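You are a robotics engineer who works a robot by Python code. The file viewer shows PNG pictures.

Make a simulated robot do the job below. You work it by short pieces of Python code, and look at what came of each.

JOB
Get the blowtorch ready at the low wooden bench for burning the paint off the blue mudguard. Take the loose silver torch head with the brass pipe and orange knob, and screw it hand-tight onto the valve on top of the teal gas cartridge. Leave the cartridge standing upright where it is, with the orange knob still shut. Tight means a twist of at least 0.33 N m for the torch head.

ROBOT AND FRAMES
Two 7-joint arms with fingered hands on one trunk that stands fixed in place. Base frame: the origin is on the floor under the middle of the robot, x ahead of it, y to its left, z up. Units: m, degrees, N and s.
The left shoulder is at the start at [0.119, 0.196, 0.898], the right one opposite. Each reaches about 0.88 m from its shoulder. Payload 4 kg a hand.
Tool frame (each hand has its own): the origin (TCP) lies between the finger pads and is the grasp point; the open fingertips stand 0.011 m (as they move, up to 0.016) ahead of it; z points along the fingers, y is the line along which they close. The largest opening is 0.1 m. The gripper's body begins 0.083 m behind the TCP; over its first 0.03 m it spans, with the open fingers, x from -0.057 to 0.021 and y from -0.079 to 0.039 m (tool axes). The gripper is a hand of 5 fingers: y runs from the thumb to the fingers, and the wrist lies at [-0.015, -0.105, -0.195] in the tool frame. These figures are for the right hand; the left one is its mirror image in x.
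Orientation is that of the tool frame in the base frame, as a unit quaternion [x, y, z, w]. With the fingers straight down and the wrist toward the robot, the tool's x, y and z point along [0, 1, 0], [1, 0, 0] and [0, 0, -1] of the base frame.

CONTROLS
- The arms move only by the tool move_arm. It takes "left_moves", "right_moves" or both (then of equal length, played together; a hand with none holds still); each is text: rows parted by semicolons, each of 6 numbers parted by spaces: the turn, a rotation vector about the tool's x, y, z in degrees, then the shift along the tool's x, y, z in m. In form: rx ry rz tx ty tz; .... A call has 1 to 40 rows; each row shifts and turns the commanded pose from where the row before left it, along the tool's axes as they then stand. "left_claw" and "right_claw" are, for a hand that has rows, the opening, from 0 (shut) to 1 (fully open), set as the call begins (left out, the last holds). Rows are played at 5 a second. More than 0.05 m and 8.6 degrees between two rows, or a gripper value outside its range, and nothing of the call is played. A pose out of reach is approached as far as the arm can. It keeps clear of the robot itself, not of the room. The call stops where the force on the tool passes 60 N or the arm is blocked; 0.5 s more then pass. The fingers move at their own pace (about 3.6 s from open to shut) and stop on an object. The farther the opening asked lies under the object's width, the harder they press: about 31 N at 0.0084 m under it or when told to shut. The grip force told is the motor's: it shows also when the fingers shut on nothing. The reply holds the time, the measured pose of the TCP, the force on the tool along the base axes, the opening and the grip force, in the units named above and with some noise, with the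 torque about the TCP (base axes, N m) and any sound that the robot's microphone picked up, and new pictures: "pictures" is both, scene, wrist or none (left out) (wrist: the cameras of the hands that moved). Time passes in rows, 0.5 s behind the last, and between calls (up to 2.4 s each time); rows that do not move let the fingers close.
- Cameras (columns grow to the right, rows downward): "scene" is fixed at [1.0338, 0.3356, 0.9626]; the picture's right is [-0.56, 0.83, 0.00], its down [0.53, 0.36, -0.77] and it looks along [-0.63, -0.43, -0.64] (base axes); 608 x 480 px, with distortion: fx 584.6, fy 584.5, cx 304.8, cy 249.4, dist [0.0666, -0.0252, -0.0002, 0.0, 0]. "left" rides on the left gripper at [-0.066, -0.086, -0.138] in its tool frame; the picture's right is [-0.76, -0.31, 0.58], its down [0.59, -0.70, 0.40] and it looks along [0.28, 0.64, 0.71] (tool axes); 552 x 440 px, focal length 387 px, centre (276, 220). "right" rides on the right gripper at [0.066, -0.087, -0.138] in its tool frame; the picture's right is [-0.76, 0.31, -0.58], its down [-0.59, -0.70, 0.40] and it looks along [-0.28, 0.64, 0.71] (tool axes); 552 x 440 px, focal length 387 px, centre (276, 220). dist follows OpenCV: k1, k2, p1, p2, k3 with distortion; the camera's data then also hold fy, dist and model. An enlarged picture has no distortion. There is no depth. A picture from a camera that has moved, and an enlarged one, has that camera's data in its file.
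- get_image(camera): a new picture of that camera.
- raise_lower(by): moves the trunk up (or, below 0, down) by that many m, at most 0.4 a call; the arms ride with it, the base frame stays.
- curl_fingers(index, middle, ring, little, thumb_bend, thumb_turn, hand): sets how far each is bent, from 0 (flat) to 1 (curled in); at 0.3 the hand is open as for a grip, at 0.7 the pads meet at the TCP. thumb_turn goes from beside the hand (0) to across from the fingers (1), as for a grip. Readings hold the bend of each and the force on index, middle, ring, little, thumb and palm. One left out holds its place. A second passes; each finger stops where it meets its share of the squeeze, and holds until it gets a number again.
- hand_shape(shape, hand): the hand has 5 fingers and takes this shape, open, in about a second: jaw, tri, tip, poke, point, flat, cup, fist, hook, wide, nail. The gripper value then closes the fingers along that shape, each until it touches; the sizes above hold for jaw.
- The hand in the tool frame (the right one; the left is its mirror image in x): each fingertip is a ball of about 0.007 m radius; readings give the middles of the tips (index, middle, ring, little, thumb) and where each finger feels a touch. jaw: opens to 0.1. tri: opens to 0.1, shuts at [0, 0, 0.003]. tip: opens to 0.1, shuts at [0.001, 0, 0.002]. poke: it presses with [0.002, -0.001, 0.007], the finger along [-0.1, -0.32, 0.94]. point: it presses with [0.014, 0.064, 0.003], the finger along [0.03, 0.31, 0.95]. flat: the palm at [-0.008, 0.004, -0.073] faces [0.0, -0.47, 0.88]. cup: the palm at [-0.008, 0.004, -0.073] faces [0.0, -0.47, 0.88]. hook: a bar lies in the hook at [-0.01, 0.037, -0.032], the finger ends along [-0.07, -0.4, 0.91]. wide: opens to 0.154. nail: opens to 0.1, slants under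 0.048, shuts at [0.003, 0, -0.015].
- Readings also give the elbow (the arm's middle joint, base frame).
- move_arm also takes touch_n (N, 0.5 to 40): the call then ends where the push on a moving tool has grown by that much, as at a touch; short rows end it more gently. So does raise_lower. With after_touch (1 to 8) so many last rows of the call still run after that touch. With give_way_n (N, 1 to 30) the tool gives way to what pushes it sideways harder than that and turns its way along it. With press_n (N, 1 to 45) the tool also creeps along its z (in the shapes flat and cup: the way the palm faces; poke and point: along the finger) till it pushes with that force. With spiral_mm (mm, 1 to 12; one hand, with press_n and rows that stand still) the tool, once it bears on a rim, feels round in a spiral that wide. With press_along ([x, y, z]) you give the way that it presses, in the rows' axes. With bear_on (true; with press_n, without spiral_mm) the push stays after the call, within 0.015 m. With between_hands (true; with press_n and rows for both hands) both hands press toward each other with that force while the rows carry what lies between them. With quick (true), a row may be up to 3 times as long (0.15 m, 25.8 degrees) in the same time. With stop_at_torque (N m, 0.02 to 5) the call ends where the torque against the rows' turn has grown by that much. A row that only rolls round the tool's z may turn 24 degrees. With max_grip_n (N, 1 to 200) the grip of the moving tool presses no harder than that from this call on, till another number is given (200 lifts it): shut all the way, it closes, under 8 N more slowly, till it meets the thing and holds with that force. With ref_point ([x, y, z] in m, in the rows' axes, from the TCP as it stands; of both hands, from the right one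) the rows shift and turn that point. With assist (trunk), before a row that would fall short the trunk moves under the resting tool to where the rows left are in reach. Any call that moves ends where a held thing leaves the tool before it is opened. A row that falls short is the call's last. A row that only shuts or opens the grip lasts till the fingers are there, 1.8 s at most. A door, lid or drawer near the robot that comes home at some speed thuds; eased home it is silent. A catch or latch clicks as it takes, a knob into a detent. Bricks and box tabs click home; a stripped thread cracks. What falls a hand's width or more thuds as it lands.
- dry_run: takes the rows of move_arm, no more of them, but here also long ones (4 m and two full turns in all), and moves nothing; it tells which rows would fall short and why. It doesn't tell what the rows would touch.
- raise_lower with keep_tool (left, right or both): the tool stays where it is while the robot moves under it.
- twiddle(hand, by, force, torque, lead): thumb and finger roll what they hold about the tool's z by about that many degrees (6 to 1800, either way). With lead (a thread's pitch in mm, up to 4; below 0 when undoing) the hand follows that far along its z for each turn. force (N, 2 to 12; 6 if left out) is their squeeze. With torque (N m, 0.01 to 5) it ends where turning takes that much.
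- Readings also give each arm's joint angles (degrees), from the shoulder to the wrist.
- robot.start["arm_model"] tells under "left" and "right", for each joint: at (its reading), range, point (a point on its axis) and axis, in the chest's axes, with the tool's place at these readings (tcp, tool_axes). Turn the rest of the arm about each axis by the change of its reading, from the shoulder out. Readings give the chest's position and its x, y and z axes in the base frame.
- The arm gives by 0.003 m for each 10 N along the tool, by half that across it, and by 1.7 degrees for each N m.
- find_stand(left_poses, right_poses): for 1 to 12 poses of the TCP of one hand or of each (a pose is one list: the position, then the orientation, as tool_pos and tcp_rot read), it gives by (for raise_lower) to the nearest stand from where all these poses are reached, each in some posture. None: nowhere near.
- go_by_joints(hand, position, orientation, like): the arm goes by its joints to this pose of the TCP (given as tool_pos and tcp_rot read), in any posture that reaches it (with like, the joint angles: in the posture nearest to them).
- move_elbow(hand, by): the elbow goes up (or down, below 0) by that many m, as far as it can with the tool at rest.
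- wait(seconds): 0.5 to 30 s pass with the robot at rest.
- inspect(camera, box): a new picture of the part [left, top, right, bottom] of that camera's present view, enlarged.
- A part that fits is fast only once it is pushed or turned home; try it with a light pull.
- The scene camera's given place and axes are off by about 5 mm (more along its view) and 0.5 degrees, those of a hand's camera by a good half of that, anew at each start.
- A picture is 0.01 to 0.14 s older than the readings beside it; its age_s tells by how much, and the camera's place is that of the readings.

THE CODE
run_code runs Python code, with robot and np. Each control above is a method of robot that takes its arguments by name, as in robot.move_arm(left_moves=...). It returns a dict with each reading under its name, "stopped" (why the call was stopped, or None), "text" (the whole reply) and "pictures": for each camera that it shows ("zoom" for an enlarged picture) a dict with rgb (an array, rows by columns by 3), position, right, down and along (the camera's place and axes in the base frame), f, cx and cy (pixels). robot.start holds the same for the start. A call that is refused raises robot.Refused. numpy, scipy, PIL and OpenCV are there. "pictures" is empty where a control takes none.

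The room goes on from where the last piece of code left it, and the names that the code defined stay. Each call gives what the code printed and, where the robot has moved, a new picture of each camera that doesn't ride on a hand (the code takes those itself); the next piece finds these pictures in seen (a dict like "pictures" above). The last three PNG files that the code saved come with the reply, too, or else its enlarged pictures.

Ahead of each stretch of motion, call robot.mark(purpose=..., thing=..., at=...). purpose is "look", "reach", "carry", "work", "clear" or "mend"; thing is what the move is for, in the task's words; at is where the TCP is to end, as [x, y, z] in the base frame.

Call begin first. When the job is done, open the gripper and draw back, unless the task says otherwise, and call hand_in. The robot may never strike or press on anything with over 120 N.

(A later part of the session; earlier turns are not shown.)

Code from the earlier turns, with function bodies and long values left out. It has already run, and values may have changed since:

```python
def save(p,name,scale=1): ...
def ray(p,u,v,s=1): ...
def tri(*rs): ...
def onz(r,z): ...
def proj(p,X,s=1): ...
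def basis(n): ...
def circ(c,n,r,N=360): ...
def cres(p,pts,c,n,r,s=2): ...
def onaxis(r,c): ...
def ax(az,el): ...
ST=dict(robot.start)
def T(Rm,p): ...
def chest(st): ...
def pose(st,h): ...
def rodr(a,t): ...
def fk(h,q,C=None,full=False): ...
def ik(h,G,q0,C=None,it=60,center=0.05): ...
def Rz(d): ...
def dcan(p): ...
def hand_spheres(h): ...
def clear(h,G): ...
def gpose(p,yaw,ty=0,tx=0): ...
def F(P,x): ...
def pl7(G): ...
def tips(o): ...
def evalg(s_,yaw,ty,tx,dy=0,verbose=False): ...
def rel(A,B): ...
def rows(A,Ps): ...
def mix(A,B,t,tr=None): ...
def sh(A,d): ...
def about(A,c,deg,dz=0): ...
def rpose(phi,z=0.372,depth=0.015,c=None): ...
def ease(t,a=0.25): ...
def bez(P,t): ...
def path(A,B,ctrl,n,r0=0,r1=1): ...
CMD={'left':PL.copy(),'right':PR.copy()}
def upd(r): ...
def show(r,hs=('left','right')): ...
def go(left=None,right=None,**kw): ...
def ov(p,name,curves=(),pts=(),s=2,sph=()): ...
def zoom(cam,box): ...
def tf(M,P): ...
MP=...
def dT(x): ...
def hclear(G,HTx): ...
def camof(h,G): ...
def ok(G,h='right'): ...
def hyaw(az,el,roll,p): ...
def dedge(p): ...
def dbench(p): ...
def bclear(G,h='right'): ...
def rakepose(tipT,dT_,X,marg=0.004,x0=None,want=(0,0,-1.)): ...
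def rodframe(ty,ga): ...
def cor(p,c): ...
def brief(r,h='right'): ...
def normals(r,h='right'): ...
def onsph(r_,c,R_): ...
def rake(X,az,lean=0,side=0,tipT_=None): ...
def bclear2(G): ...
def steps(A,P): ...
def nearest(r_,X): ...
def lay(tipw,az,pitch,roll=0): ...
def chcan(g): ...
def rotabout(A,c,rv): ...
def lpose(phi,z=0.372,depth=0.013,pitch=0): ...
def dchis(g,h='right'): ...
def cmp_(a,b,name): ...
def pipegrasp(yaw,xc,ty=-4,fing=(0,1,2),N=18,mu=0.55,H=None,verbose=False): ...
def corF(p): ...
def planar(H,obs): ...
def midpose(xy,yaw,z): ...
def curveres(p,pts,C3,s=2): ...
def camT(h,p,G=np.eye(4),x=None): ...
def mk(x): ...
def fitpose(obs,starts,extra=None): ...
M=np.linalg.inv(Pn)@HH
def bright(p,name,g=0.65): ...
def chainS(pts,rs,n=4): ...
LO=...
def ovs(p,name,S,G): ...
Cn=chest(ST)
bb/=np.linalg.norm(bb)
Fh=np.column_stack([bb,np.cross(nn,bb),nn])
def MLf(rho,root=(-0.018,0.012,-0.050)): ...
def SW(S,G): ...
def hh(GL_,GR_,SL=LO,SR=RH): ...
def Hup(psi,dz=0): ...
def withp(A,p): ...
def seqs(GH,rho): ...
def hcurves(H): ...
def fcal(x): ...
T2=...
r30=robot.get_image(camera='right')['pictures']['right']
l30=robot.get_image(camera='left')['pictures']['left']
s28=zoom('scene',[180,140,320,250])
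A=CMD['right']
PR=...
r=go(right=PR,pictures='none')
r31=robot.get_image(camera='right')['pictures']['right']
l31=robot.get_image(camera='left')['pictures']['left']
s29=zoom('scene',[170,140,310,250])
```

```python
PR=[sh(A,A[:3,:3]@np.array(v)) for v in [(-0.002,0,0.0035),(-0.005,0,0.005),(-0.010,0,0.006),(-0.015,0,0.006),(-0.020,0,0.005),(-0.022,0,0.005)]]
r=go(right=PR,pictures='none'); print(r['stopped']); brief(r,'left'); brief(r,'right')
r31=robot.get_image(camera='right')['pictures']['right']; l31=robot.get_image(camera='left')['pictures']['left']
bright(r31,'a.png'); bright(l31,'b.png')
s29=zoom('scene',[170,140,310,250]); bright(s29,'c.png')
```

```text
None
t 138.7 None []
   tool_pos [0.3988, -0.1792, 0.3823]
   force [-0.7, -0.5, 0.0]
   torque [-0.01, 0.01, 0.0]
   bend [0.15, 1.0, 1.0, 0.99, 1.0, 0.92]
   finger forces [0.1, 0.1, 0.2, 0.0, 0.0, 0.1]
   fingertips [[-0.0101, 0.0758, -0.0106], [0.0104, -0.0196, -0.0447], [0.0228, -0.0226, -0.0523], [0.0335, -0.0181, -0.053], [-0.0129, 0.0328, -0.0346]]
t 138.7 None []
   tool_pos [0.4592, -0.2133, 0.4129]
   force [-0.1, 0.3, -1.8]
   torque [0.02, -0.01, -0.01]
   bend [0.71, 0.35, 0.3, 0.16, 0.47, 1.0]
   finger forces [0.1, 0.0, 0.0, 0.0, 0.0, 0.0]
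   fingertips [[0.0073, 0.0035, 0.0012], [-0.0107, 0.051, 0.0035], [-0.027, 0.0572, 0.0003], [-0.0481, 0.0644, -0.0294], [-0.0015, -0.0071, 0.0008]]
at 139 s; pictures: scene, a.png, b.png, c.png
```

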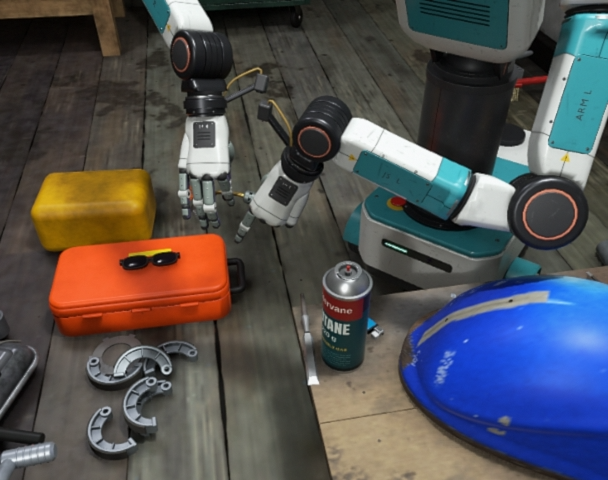

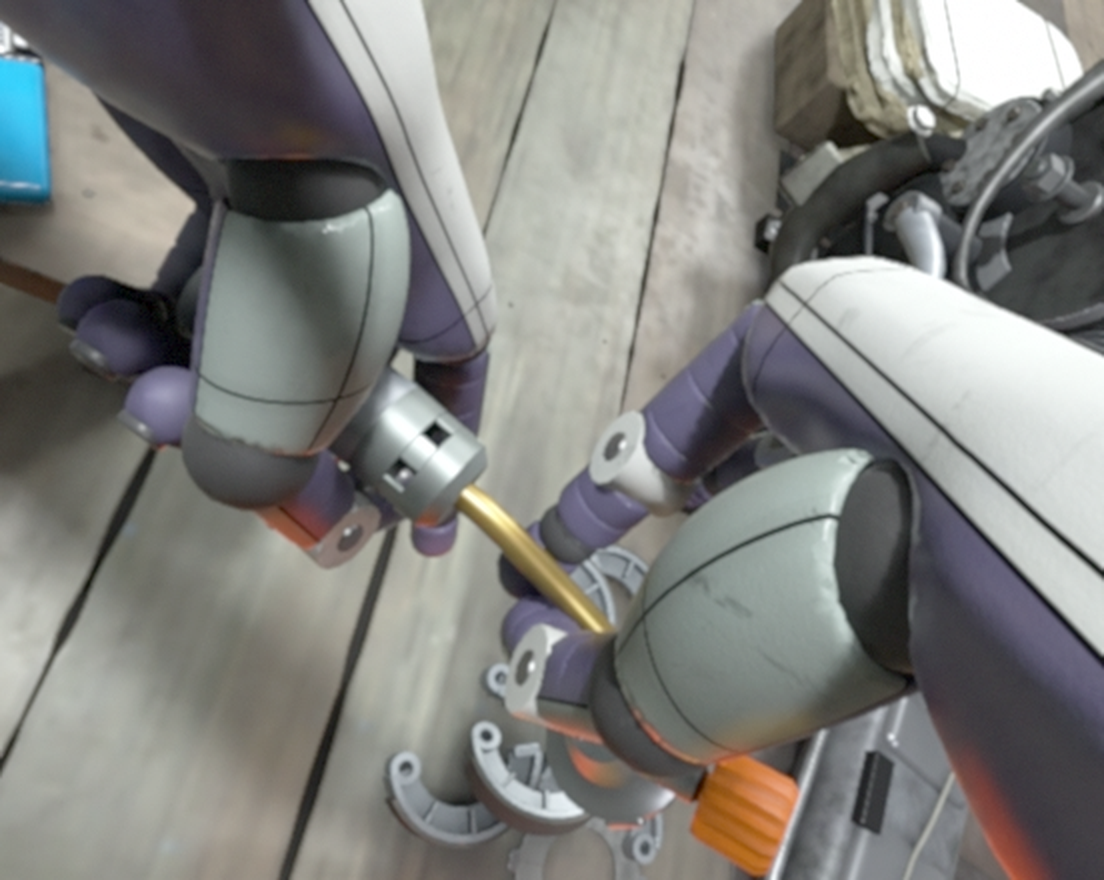

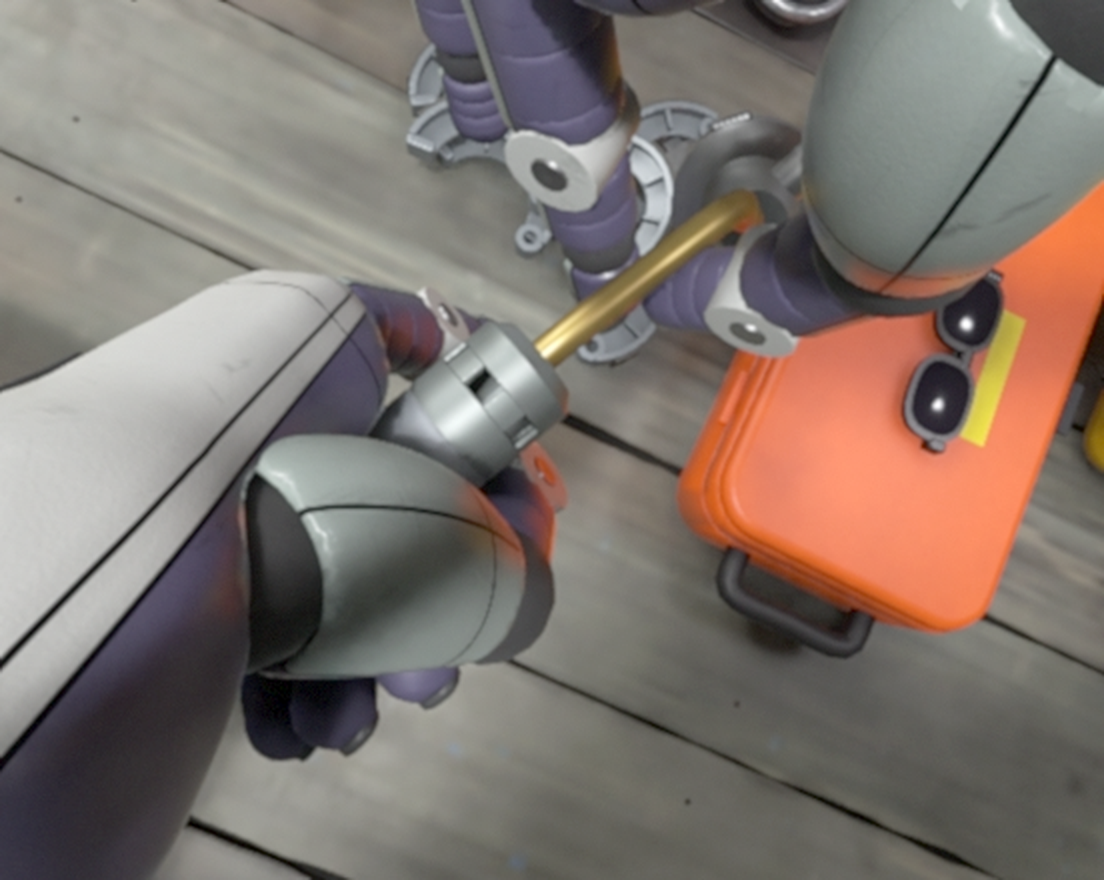

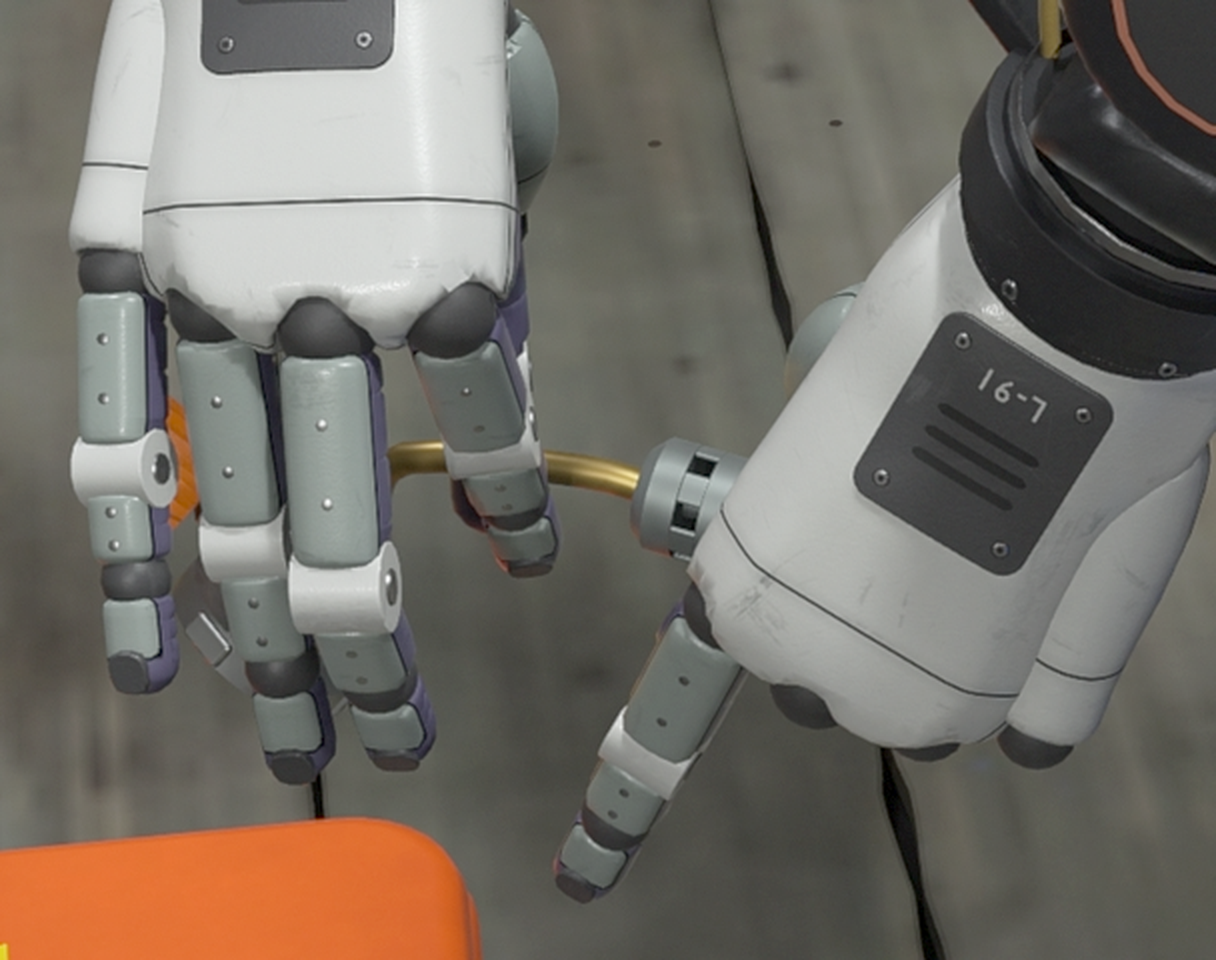

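```python
A=CMD['right']; Lx=CMD['left'][:3,:3]
dv=Lx@(0.007*np.array([1,0,0])-0.004*np.array([0,-0.47,0.88])-0.003*np.array([0,0.88,0.47]))
B=sh(A,dv); print(hh(CMD['left'],B,LO[65:]*7),dv)
r=go(right=path(A,B,[],3),pictures='none'); print(r['stopped'])
r=robot.curl_fingers(hand='left',thumb_turn=0.65); upd(r); brief(r,'left'); brief(r,'right'); print(r['left_grip_force'])
def look3(box=[170,140,310,250]):
    a=robot.get_image(camera='right')['pictures']['right']; b=robot.get_image(camera='left')['pictures']['left']
    bright(a,'a.png'); bright(b,'b.png'); c=zoom('scene',box); bright(c,'c.png'); return a,b,c
r32,l32,s30=look3()
```

```text
(np.float64(0.0258), np.int64(1), np.int64(65), np.float64(0.0294), np.float64(0.0258)) [0.0001 0.0086 0.0006]
None
t 141.0 None []
   tool_pos [0.3989, -0.1792, 0.3822]
   force [0.0, 0.0, 0.5]
   mean force [-0.21, 0.03, 0.05]
   torque [0.02, 0.02, 0.0]
   bend [0.15, 1.0, 1.0, 0.99, 1.0, 0.79]
   finger forces [0.0, 0.1, 0.1, 0.1, 0.0, 0.0]
   fingertips [[-0.0101, 0.0758, -0.0106], [0.0104, -0.0196, -0.0447], [0.0228, -0.0226, -0.0523], [0.0335, -0.0181, -0.053], [-0.0239, 0.0325, -0.0369]]
t 141.0 None []
   tool_pos [0.4593, -0.2049, 0.413]
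   force [0.4, -0.3, -0.5]
   mean force [-0.13, -0.01, -0.9]
   torque [0.02, -0.01, -0.01]
   bend [0.71, 0.35, 0.3, 0.16, 0.47, 1.0]
   finger forces [0.0, 0.0, 0.1, 0.0, 0.0, 0.0]
   fingertips [[0.0073, 0.0035, 0.0012], [-0.0107, 0.051, 0.0035], [-0.027, 0.0572, 0.0003], [-0.0481, 0.0644, -0.0294], [-0.0015, -0.0071, 0.0008]]
0.1
at 141 s; pictures: scene, a.png, b.png, c.png
```

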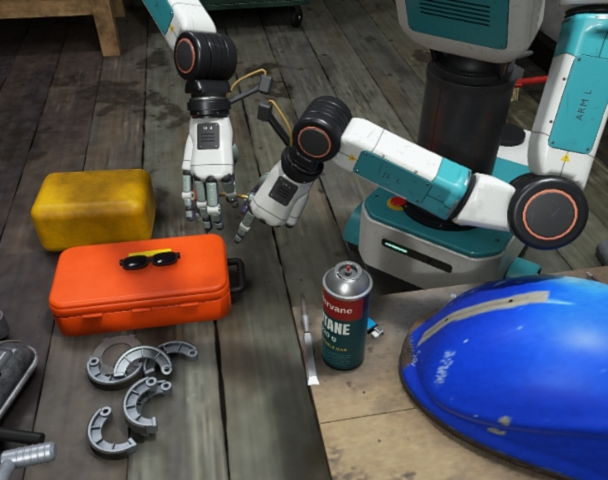

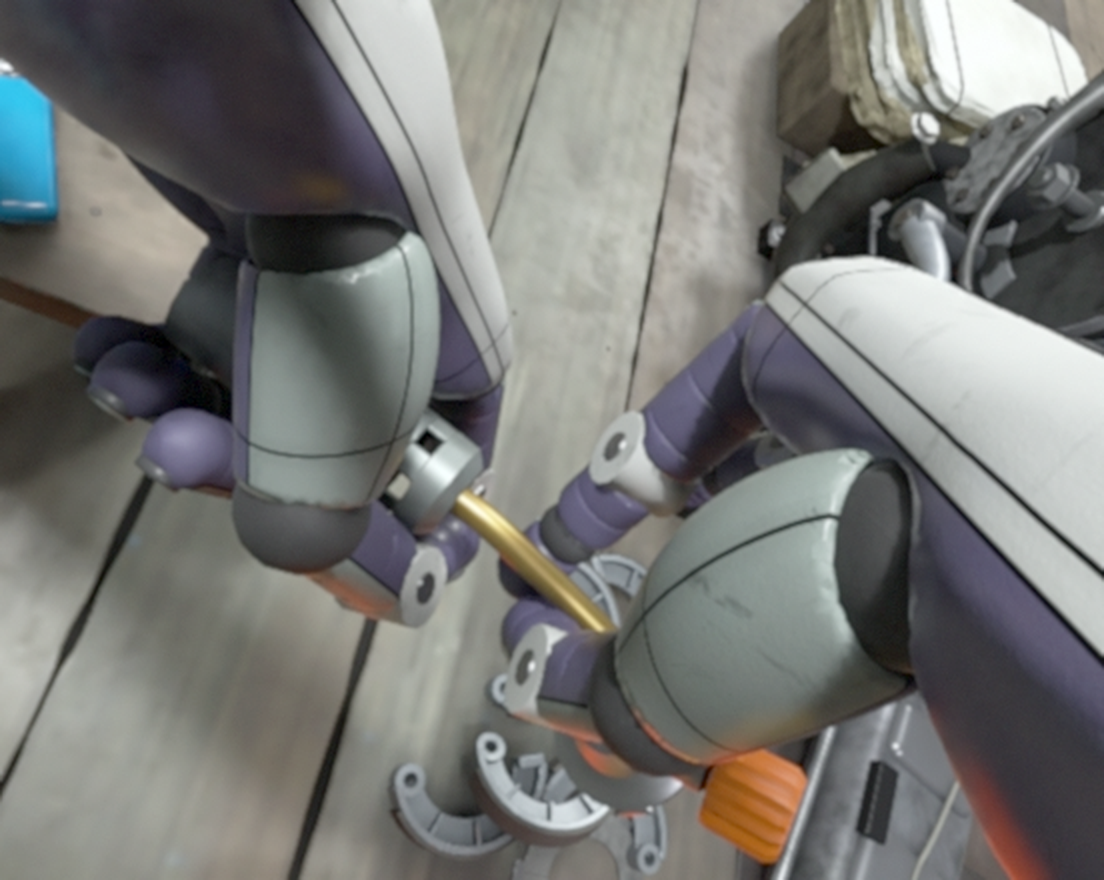

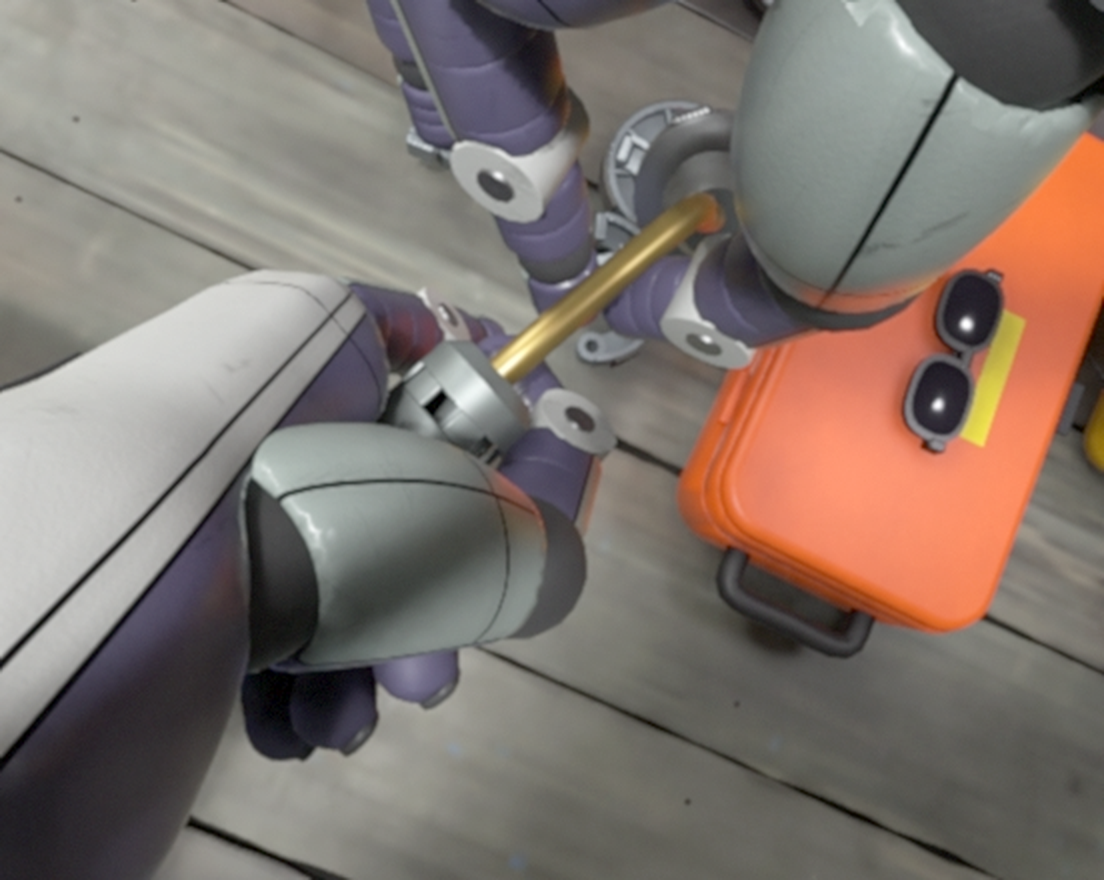

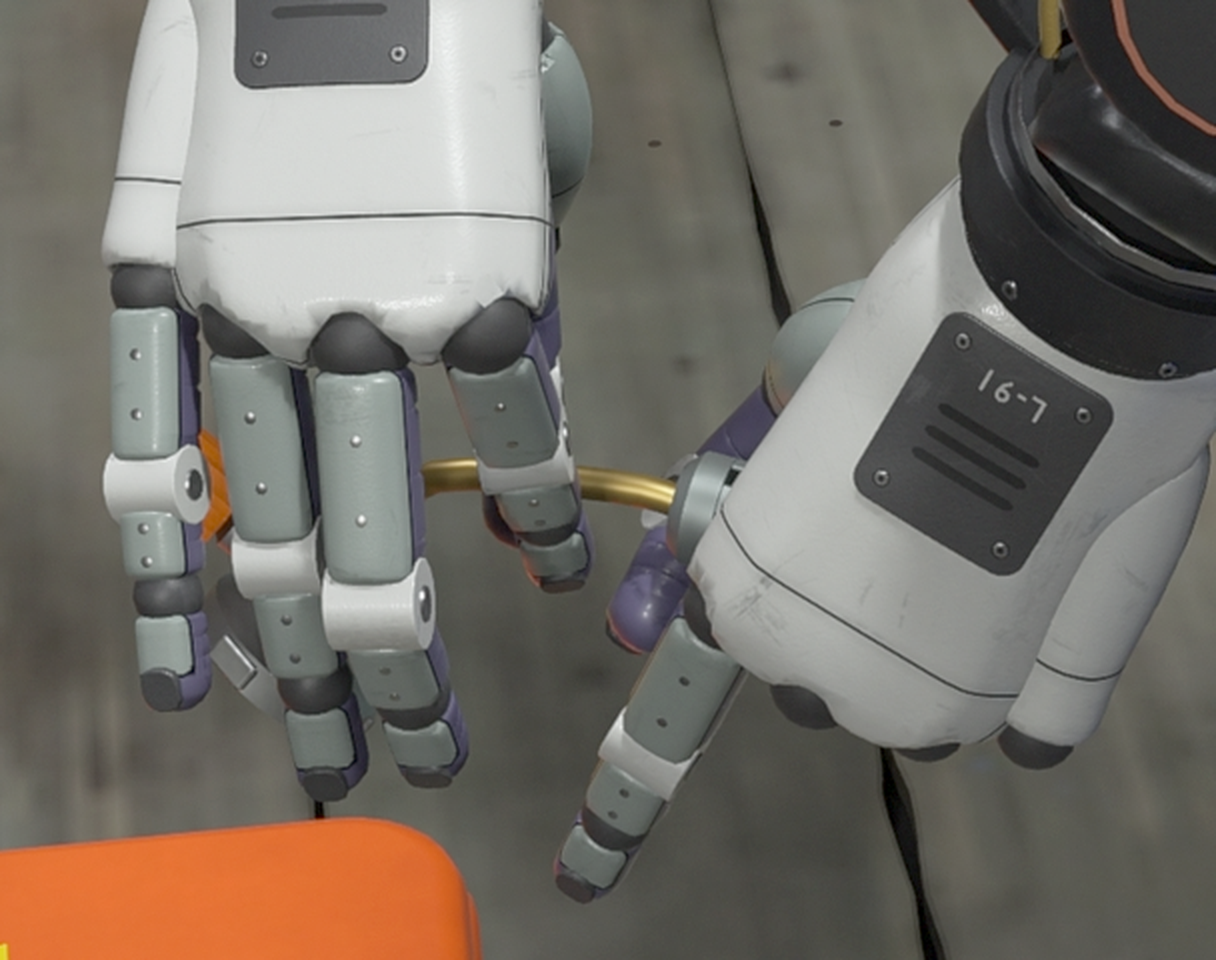

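```python
r=robot.wait(seconds=0.5); upd(r); brief(r,'left'); brief(r,'right'); print(r['left_grip_force'])
zr=zoom('right',[30,120,330,360]); zl=zoom('left',[100,130,400,370])
bright(zr,'a.png',0.5); bright(zl,'b.png',0.5)
s31=zoom('scene',[200,160,301,240]); bright(s31,'c.png')
```

```text
t 141.6 None []
   tool_pos [0.3989, -0.1792, 0.3822]
   force [0.1, -0.7, -0.2]
   mean force [-0.27, 0.16, 0.34]
   torque [0.0, 0.02, -0.01]
   bend [0.15, 1.0, 1.0, 0.99, 1.0, 0.78]
   finger forces [0.0, 0.0, 0.0, 0.2, 0.0, 0.0]
   fingertips [[-0.0101, 0.0758, -0.0106], [0.0104, -0.0196, -0.0447], [0.0228, -0.0226, -0.0523], [0.0335, -0.0181, -0.053], [-0.0239, 0.0325, -0.0369]]
t 141.6 None []
   tool_pos [0.4593, -0.2049, 0.413]
   force [0.2, -0.6, -0.2]
   mean force [0.28, -0.08, -0.72]
   torque [0.02, 0.02, 0.01]
   bend [0.71, 0.35, 0.3, 0.16, 0.47, 1.0]
   finger forces [0.0, 0.0, 0.1, 0.1, 0.1, 0.0]
   fingertips [[0.0073, 0.0035, 0.0012], [-0.0107, 0.051, 0.0035], [-0.027, 0.0572, 0.0003], [-0.0481, 0.0644, -0.0294], [-0.0015, -0.0071, 0.0008]]
0.1
at 142 s; pictures: scene, a.png, b.png, c.png
```

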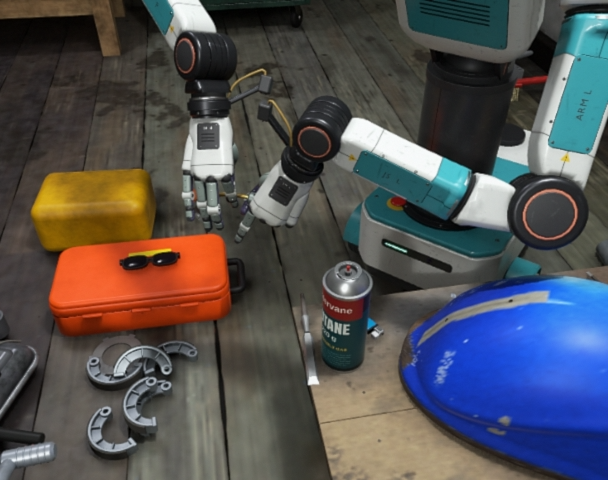

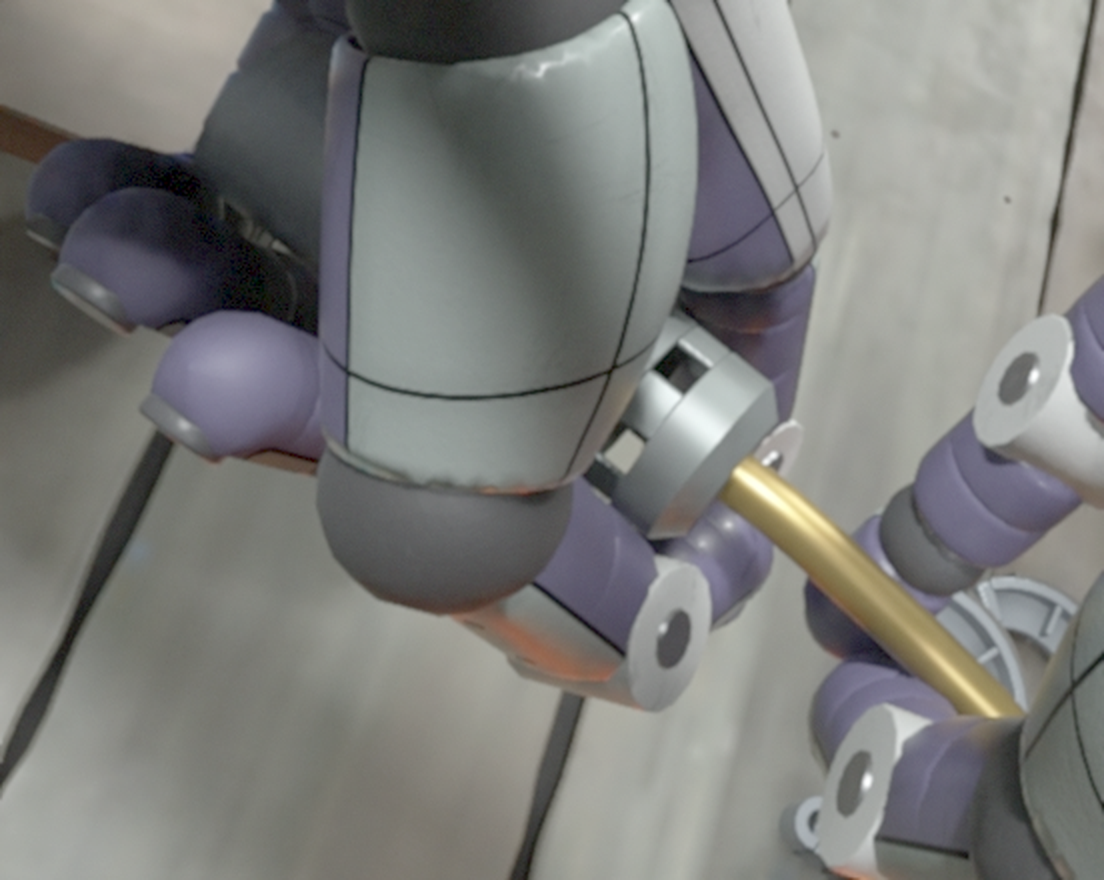

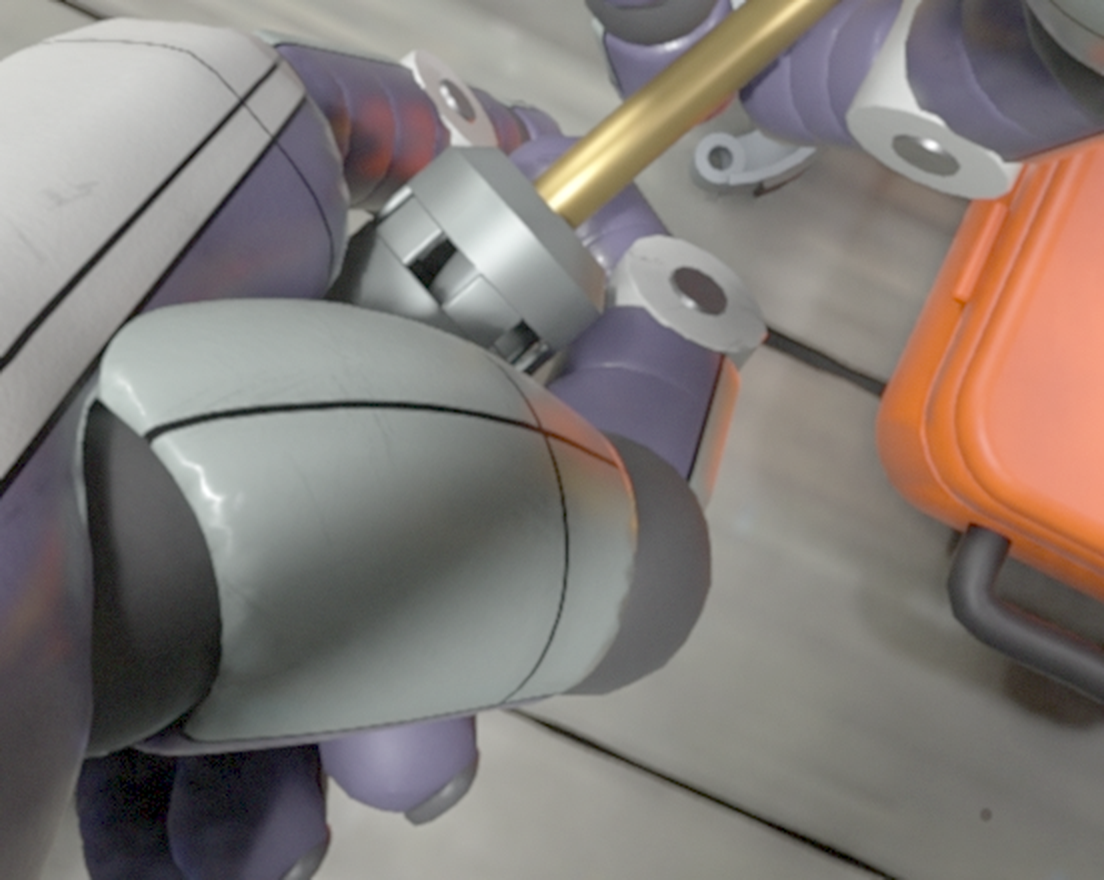

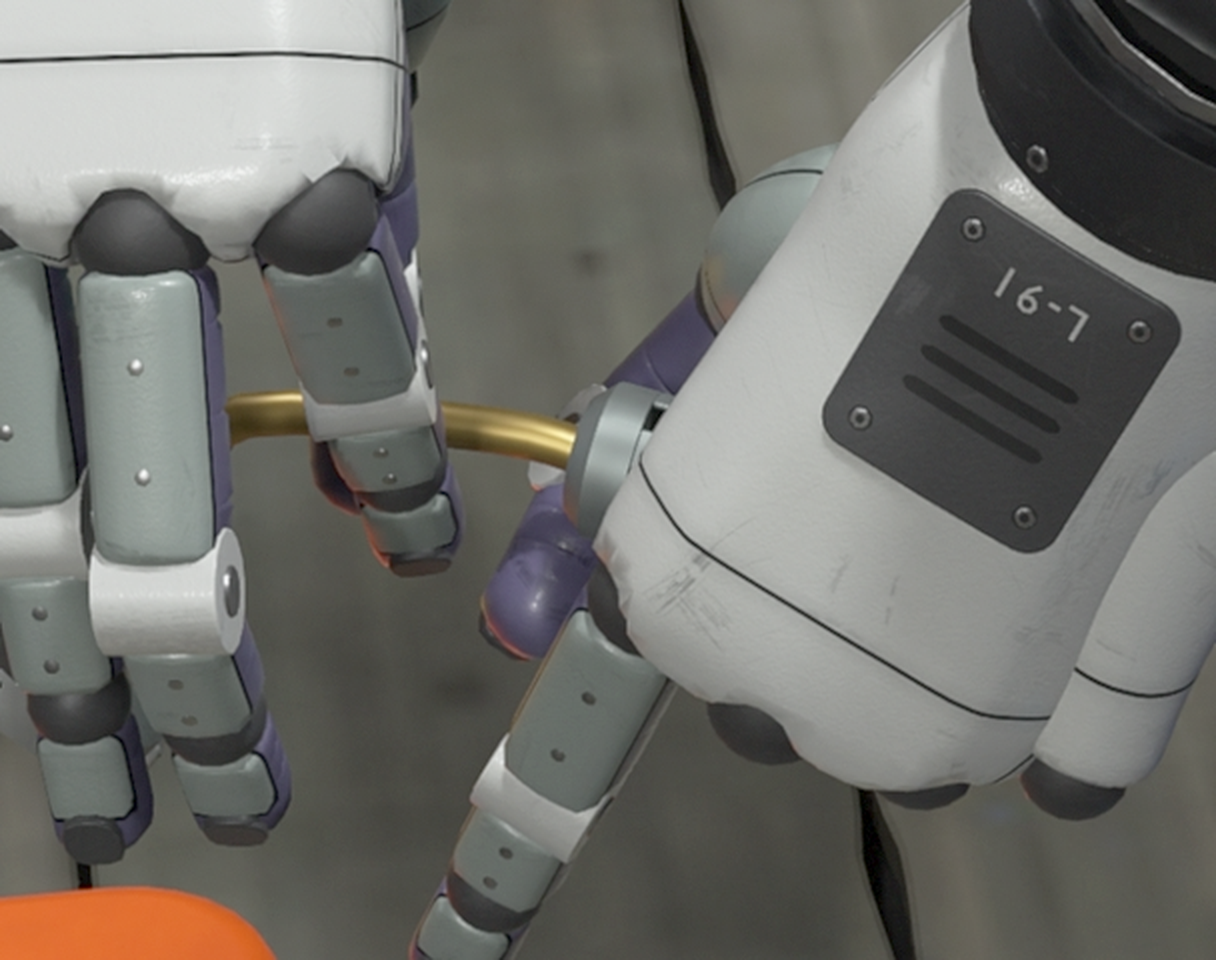

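```python
GRm=pose(ST,'right'); GLm=pose(ST,'left'); X=np.linalg.inv(GLm)@GRm
cl_=camT('left',zl); cr_=camT('right',zr,X)
U=np.array([0,.88,.47]); Nn=np.array([0,-.47,.88]); P0=np.array([0,.004,-.073])
def un(P): return np.array([P[0],(P-P0)@U,(P-P0)@Nn]).round(4)
for nm,a,b in (('root',(738,478),(556,203)),('IP',(675,637),(699,289)),('MCP',(443,497),(580,565)),('hole1',(680,368),(432,260)),('idxPIP',(772,462),(457,98))):
    P,e=T2(a,b); print(nm,P,un(P),e)
rt=T2((738,478),(556,203))[0]
o,d=ray(cr_,290,130,2)
for s_ in np.arange(0.16,0.21,0.005):
    P=o+s_*d; print(round(s_,3),P,un(P),np.linalg.norm(P-rt).round(4))
print('old',un(np.array([-0.0217,0.0007,-0.0613])),un(np.array([-0.0206,0.0071,-0.0322])),un(np.array([-0.01,-0.0192,-0.0485])),un(np.array([.0427,-.006,-.0683])))
for t in ST['left_fingertips']: print(un(np.array(t)))
for t in ST['right_fingertips']: print('R',un(np.ravel(tf(X,np.array(t)))))
```

```text
root [-0.0303  0.011  -0.0553] [-0.0303  0.0145  0.0123] [0.0002, 0.0002]
IP [-0.0332  0.0085 -0.0366] [-0.0332  0.021   0.0299] [0.0003, 0.0003]
MCP [-0.0167 -0.0192 -0.0487] [-0.0167 -0.009   0.0323] [0.0001, 0.0001]
hole1 [-0.0207  0.0059 -0.0639] [-0.0207  0.0059  0.0071] [0.0, 0.0]
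idxPIP [-0.0198  0.046  -0.0465] [-0.0198  0.0494  0.0036] [0.0002, 0.0002]
0.16 [ 0.0208 -0.0141 -0.0685] [ 0.0208 -0.0138  0.0124] 0.0585
0.165 [ 0.0241 -0.0105 -0.0673] [ 0.0241 -0.0101  0.0119] 0.0597
0.17 [ 0.0274 -0.007  -0.066 ] [ 0.0274 -0.0064  0.0113] 0.0614
0.175 [ 0.0307 -0.0035 -0.0647] [ 0.0307 -0.0027  0.0108] 0.0634
0.18 [ 0.034   0.0001 -0.0635] [0.034  0.001  0.0102] 0.0658
0.185 [ 0.0374  0.0036 -0.0622] [0.0374 0.0047 0.0097] 0.0684
0.19 [ 0.0407  0.0071 -0.061 ] [0.0407 0.0084 0.0091] 0.0713
0.195 [ 0.044   0.0107 -0.0597] [0.044  0.0121 0.0086] 0.0744
0.2 [ 0.0473  0.0142 -0.0584] [0.0473 0.0158 0.008 ] 0.0777
0.205 [ 0.0506  0.0177 -0.0572] [0.0506 0.0195 0.0075] 0.0811
old [-0.0217  0.0026  0.0118] [-0.0206  0.0219  0.0344] [-0.01   -0.0089  0.0325] [ 0.0427 -0.0066  0.0088]
[-0.0101  0.0925  0.0212]
[ 0.0104 -0.0075  0.036 ]
[ 0.0228 -0.0137  0.0307]
[ 0.0335 -0.01    0.028 ]
[-0.0239  0.042   0.0184]
R [-0.0445  0.0386  0.0146]
R [-0.0447  0.0679 -0.0269]
R [-0.058   0.0768 -0.0345]
R [-0.0875  0.0689 -0.0556]
R [-0.0551  0.0392  0.0234]
at 142 s; pictures: none, as the robot has not moved
```

```python
def MPen(s=0.016,roll=0):
    # head in left tool: burner axis along -z, concave side toward +y, pinch s from the root
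    c,sn=np.cos(np.radians(roll)),np.sin(np.radians(roll))
    b=np.array([0,0,-1.]); n=np.array([sn,c,0]); Ft=np.column_stack([b,np.cross(n,b),n])
    Rm=Ft@Fh.T; X=np.eye(4); X[:3,:3]=Rm; X[:3,3]=np.array([0.003,0,0.003])-Rm@(MP['root']+s*bb); return X
Hw=GRm@M; bw=Hw[:3,:3]@bb; az0=np.degrees(np.arctan2(bw[1],bw[0])); print(az0,np.degrees(np.arcsin(bw[2])))
bl=GLm[:3,:3]@(np.array([0.033,-0.001,-0.064])-np.array([-0.0303,0.011,-0.0553])); print(np.degrees(np.arctan2(bl[1],bl[0])),np.degrees(np.arcsin(bl[2]/np.linalg.norm(bl))))
qL=np.array(ST['left_joint angles']); print(qL)
print('stroke')
out={}
for dirn in (1,-1):
    q=np.array([105,30,-100,115,50,-85,20.])
    for psi in np.arange(-60,-60+dirn*200,dirn*10):
        q,e=ik('left',Hup(psi)@np.linalg.inv(MPen()),q,Cn); out[psi]=(q.copy(),e)
for psi in sorted(out):
    if psi%20==0: print(psi,out[psi][0].round(0),np.round(out[psi][1],4),tf(Hup(psi)@np.linalg.inv(MPen()),np.array([0.015,-0.105,-0.195])))
for daz in (-60,-40,-20,0,20,40):
    G=about(withp(GRm,(0.46,-0.2,0.55)),np.array([0.46,-0.2,0]),daz); Gp=G@M@np.linalg.inv(MPen())
    t=robot.dry_run(left_moves=rows(CMD['left'],[sh(CMD['left'],np.array([0,0.1,0.12])),sh(Gp,-0.08*Gp[:3,2]),Gp]),right_moves=rows(CMD['right'],[G,G,G]))['text']
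    print(daz,round(az0+daz),tf(Gp,np.array([0.015,-0.105,-0.195])),t.split('\n')[0][:200],ik('left',Gp,qL,Cn,it=200))
```

```text
107.43488364221707 -27.025349223844316
110.64652219367075 -13.9863736867185
[ 53.6  11.1 -66.9 110.8  32.8 -81.8  91.4]
stroke
-240 [ 108.   66.  -98.  139.   70.  -59. -168.] 0.0 [[0.4384 0.2059 0.7112]]
-220 [ 105.   62.  -97.  142.   54.  -68. -133.] 0.0509 [[0.3899 0.1718 0.7112]]
-200 [ 108.   50. -103.  142.   45.  -82.  -98.] 0.085 [[0.3559 0.1232 0.7112]]
-180 [ 118.   31. -112.  142.   50.  -90.  -62.] 0.0557 [[0.3406 0.0659 0.7112]]
-160 [ 125.   16. -114.  141.   62.  -90.  -36.] 0.0 [[0.3459 0.0068 0.7112]]
-140 [ 126.    8. -113.  130.   74.  -91.  -20.] 0.0 [[ 0.371  -0.0469  0.7112]]
-120 [ 126.    4. -111.  118.   83.  -92.   -9.] 0.0 [[ 0.413  -0.0888  0.7112]]
-100 [ 124.    2. -110.  106.   90.  -93.   -1.] 0.0 [[ 0.4668 -0.1138  0.7112]]
-80 [ 122.    3. -108.   95.   96.  -95.    7.] 0.0 [[ 0.5259 -0.1189  0.7112]]
-60 [ 118.    5. -104.   86.   98.  -99.   17.] 0.0 [[ 0.5832 -0.1035  0.7112]]
-40 [ 118.    8. -104.   79.  103.  -97.   27.] 0.0 [[ 0.6317 -0.0694  0.7112]]
-20 [ 116.   13. -101.   76.  106.  -96.   39.] 0.0 [[ 0.6657 -0.0208  0.7112]]
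0 [114.  20. -97.  78. 107. -94.  54.] 0.0 [[0.681  0.0365 0.7112]]
20 [111.  29. -93.  84. 107. -91.  70.] 0.0 [[0.6757 0.0956 0.7112]]
40 [107.  39. -88.  93. 105. -85.  89.] 0.0 [[0.6506 0.1493 0.7112]]
60 [103.  48. -84. 104. 102. -79. 109.] 0.0 [[0.6086 0.1912 0.7112]]
80 [ 99.  57. -81. 116.  95. -72. 131.] 0.0 [[0.5548 0.2162 0.7112]]
100 [ 92.  63. -75. 128.  84. -68. 157.] 0.0 [[0.4957 0.2213 0.7112]]
120 [  43.   37.  -18.  139.   58. -105.  170.] 0.0009 [[0.4384 0.2059 0.7112]]
-60 47 [[0.6182 0.0171 0.5451]] right hand would fall short: row 1, 2, 3 (row 1: joint 4 at its end (1 is at the shoulder); short by 0.079 m and 35.0 degrees; the last pose is in reach with the trunk moved by 0.25 m; with assist the (array([ 66.5406,  10.4588, -52.2021,  77.8945, 114.902 , -82.0501,  89.6119]), np.float64(8.266854431770831e-17))
-40 67 [[0.5344 0.0581 0.5451]] right hand would fall short: row 1, 2, 3 (row 1: joint 4 at its end (1 is at the shoulder); short by 0.069 m and 20.0 degrees; the last pose is in reach with the trunk moved by 0.1 m; with assist the  (array([ 50.5097,  16.6939, -43.6303, 100.1273, 100.0198, -65.0943, 103.0805]), np.float64(4.670336149942682e-16))
-20 87 [[0.4417 0.068  0.5451]] right hand would fall short: row 1, 2, 3 (row 1: joint 4 at its end (1 is at the shoulder); short by 0.05 m and 7.0 degrees; the last pose is in reach with the trunk moved by 0.05 m; with assist the r (array([ 32.1181,  14.6921, -36.1108, 116.9437,  75.5783, -54.1481, 116.7796]), np.float64(2.8116398673445633e-16))
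0 107 [[0.3511 0.0456 0.5451]] every row is in reach (array([ 10.9098,   2.0959, -31.5783, 127.2164,  47.6282, -49.4034, 121.2487]), np.float64(2.003763007080469e-16))
20 127 [[ 0.2737 -0.0065  0.5451]] every row is in reach (array([ -6.7354,  -8.7257, -37.2952, 128.7292,  22.7183, -33.0576, 123.0787]), np.float64(2.946365323478067e-16))
40 147 [[ 0.2187 -0.0819  0.5451]] left hand would fall short: row 2, 3 (row 2: the arm would meet the robot's body; short by 0.009 m and 16.0 degrees; another posture of the arm reaches the last pose; with assist the robot looks for a (array([-23.6591, -21.    , -42.9676, 121.0334,   4.093 ,  -9.4588, 122.2462]), np.float64(0.011622414526756428))
at 142 s; pictures: scene
```

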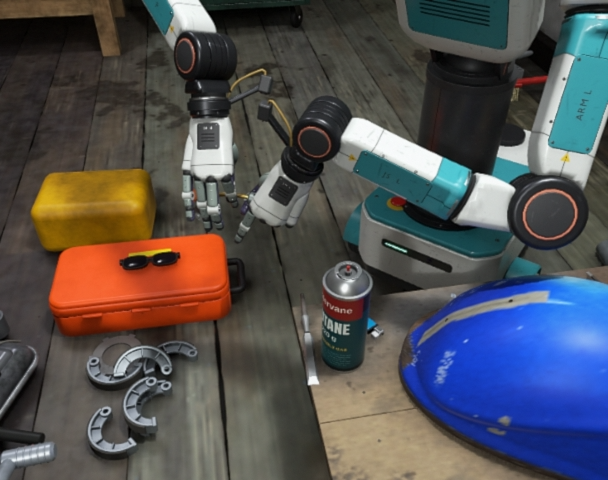

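```python
robot.mark(purpose='mend',thing='torch head',at=[0.459,-0.205,0.513])
r=robot.curl_fingers(hand='right',middle=0.71,ring=0.73); upd(r); brief(r,'right')
r=robot.raise_lower(by=0.10); upd(r); print(r['stopped'])
for h in ('left','right'): CMD[h]=pose(r,h)
brief(r,'right'); brief(r,'left'); print(r['left_elbow'],r['left_joint angles'],r['right_joint angles'],r['chest position'],r['trunk travel left (down, up)'])
r33,l33,s32=look3([140,90,330,240])
```

```text
t 142.9 None []
   tool_pos [0.4593, -0.2048, 0.4131]
   force [-0.5, 0.4, -1.0]
   mean force [-0.11, 0.03, -0.87]
   torque [0.0, 0.02, 0.0]
   bend [0.71, 0.59, 0.6, 0.16, 0.67, 1.0]
   finger forces [0.2, 0.0, 0.0, 0.0, 2.3, 0.1]
   fingertips [[0.0071, 0.0049, 0.0013], [-0.0117, 0.0197, 0.0059], [-0.0284, 0.0178, 0.0039], [-0.0481, 0.0644, -0.0294], [0.0004, -0.0057, -0.0001]]
   touch [None, None, None, None, [0.001, -0.0036, -0.0044]]
None
t 144.9 None []
   tool_pos [0.4593, -0.205, 0.5125]
   force [0.9, 0.0, -0.7]
   torque [0.04, 0.02, 0.02]
   bend [0.71, 0.71, 0.73, 0.16, 0.72, 1.0]
   finger forces [1.8, 0.0, 0.6, 0.0, 2.4, 0.0]
   fingertips [[0.0072, 0.0054, 0.0019], [-0.0108, 0.0049, 0.0036], [-0.026, 0.0027, -0.0035], [-0.0481, 0.0644, -0.0294], [-0.0004, -0.0056, 0.0015]]
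   touch [[0.007, 0.0007, -0.0051], None, [-0.023, -0.002, -0.0008], None, [-0.0005, -0.0035, -0.0032]]
t 144.9 None []
   tool_pos [0.3995, -0.1784, 0.4805]
   force [-0.5, 0.2, 0.4]
   torque [0.03, -0.02, -0.02]
   bend [0.15, 1.0, 1.0, 0.99, 1.0, 0.79]
   finger forces [0.0, 0.1, 0.0, 0.0, 0.1, 0.0]
   fingertips [[-0.0101, 0.0758, -0.0106], [0.0104, -0.0196, -0.0447], [0.0228, -0.0226, -0.0523], [0.0335, -0.0181, -0.053], [-0.0239, 0.0325, -0.0369]]
[0.2263, 0.1836, 0.5691] [34.7, 1.4, -49.4, 104.6, 26.2, -88.8, 72.7] [65.1, 70.6, -74.4, 127.1, 51.4, -52.0, 32.2] [0.1008, -0.0007, 0.9048] [-0.101, 0.646]
at 145 s; pictures: scene, a.png, b.png, c.png
```

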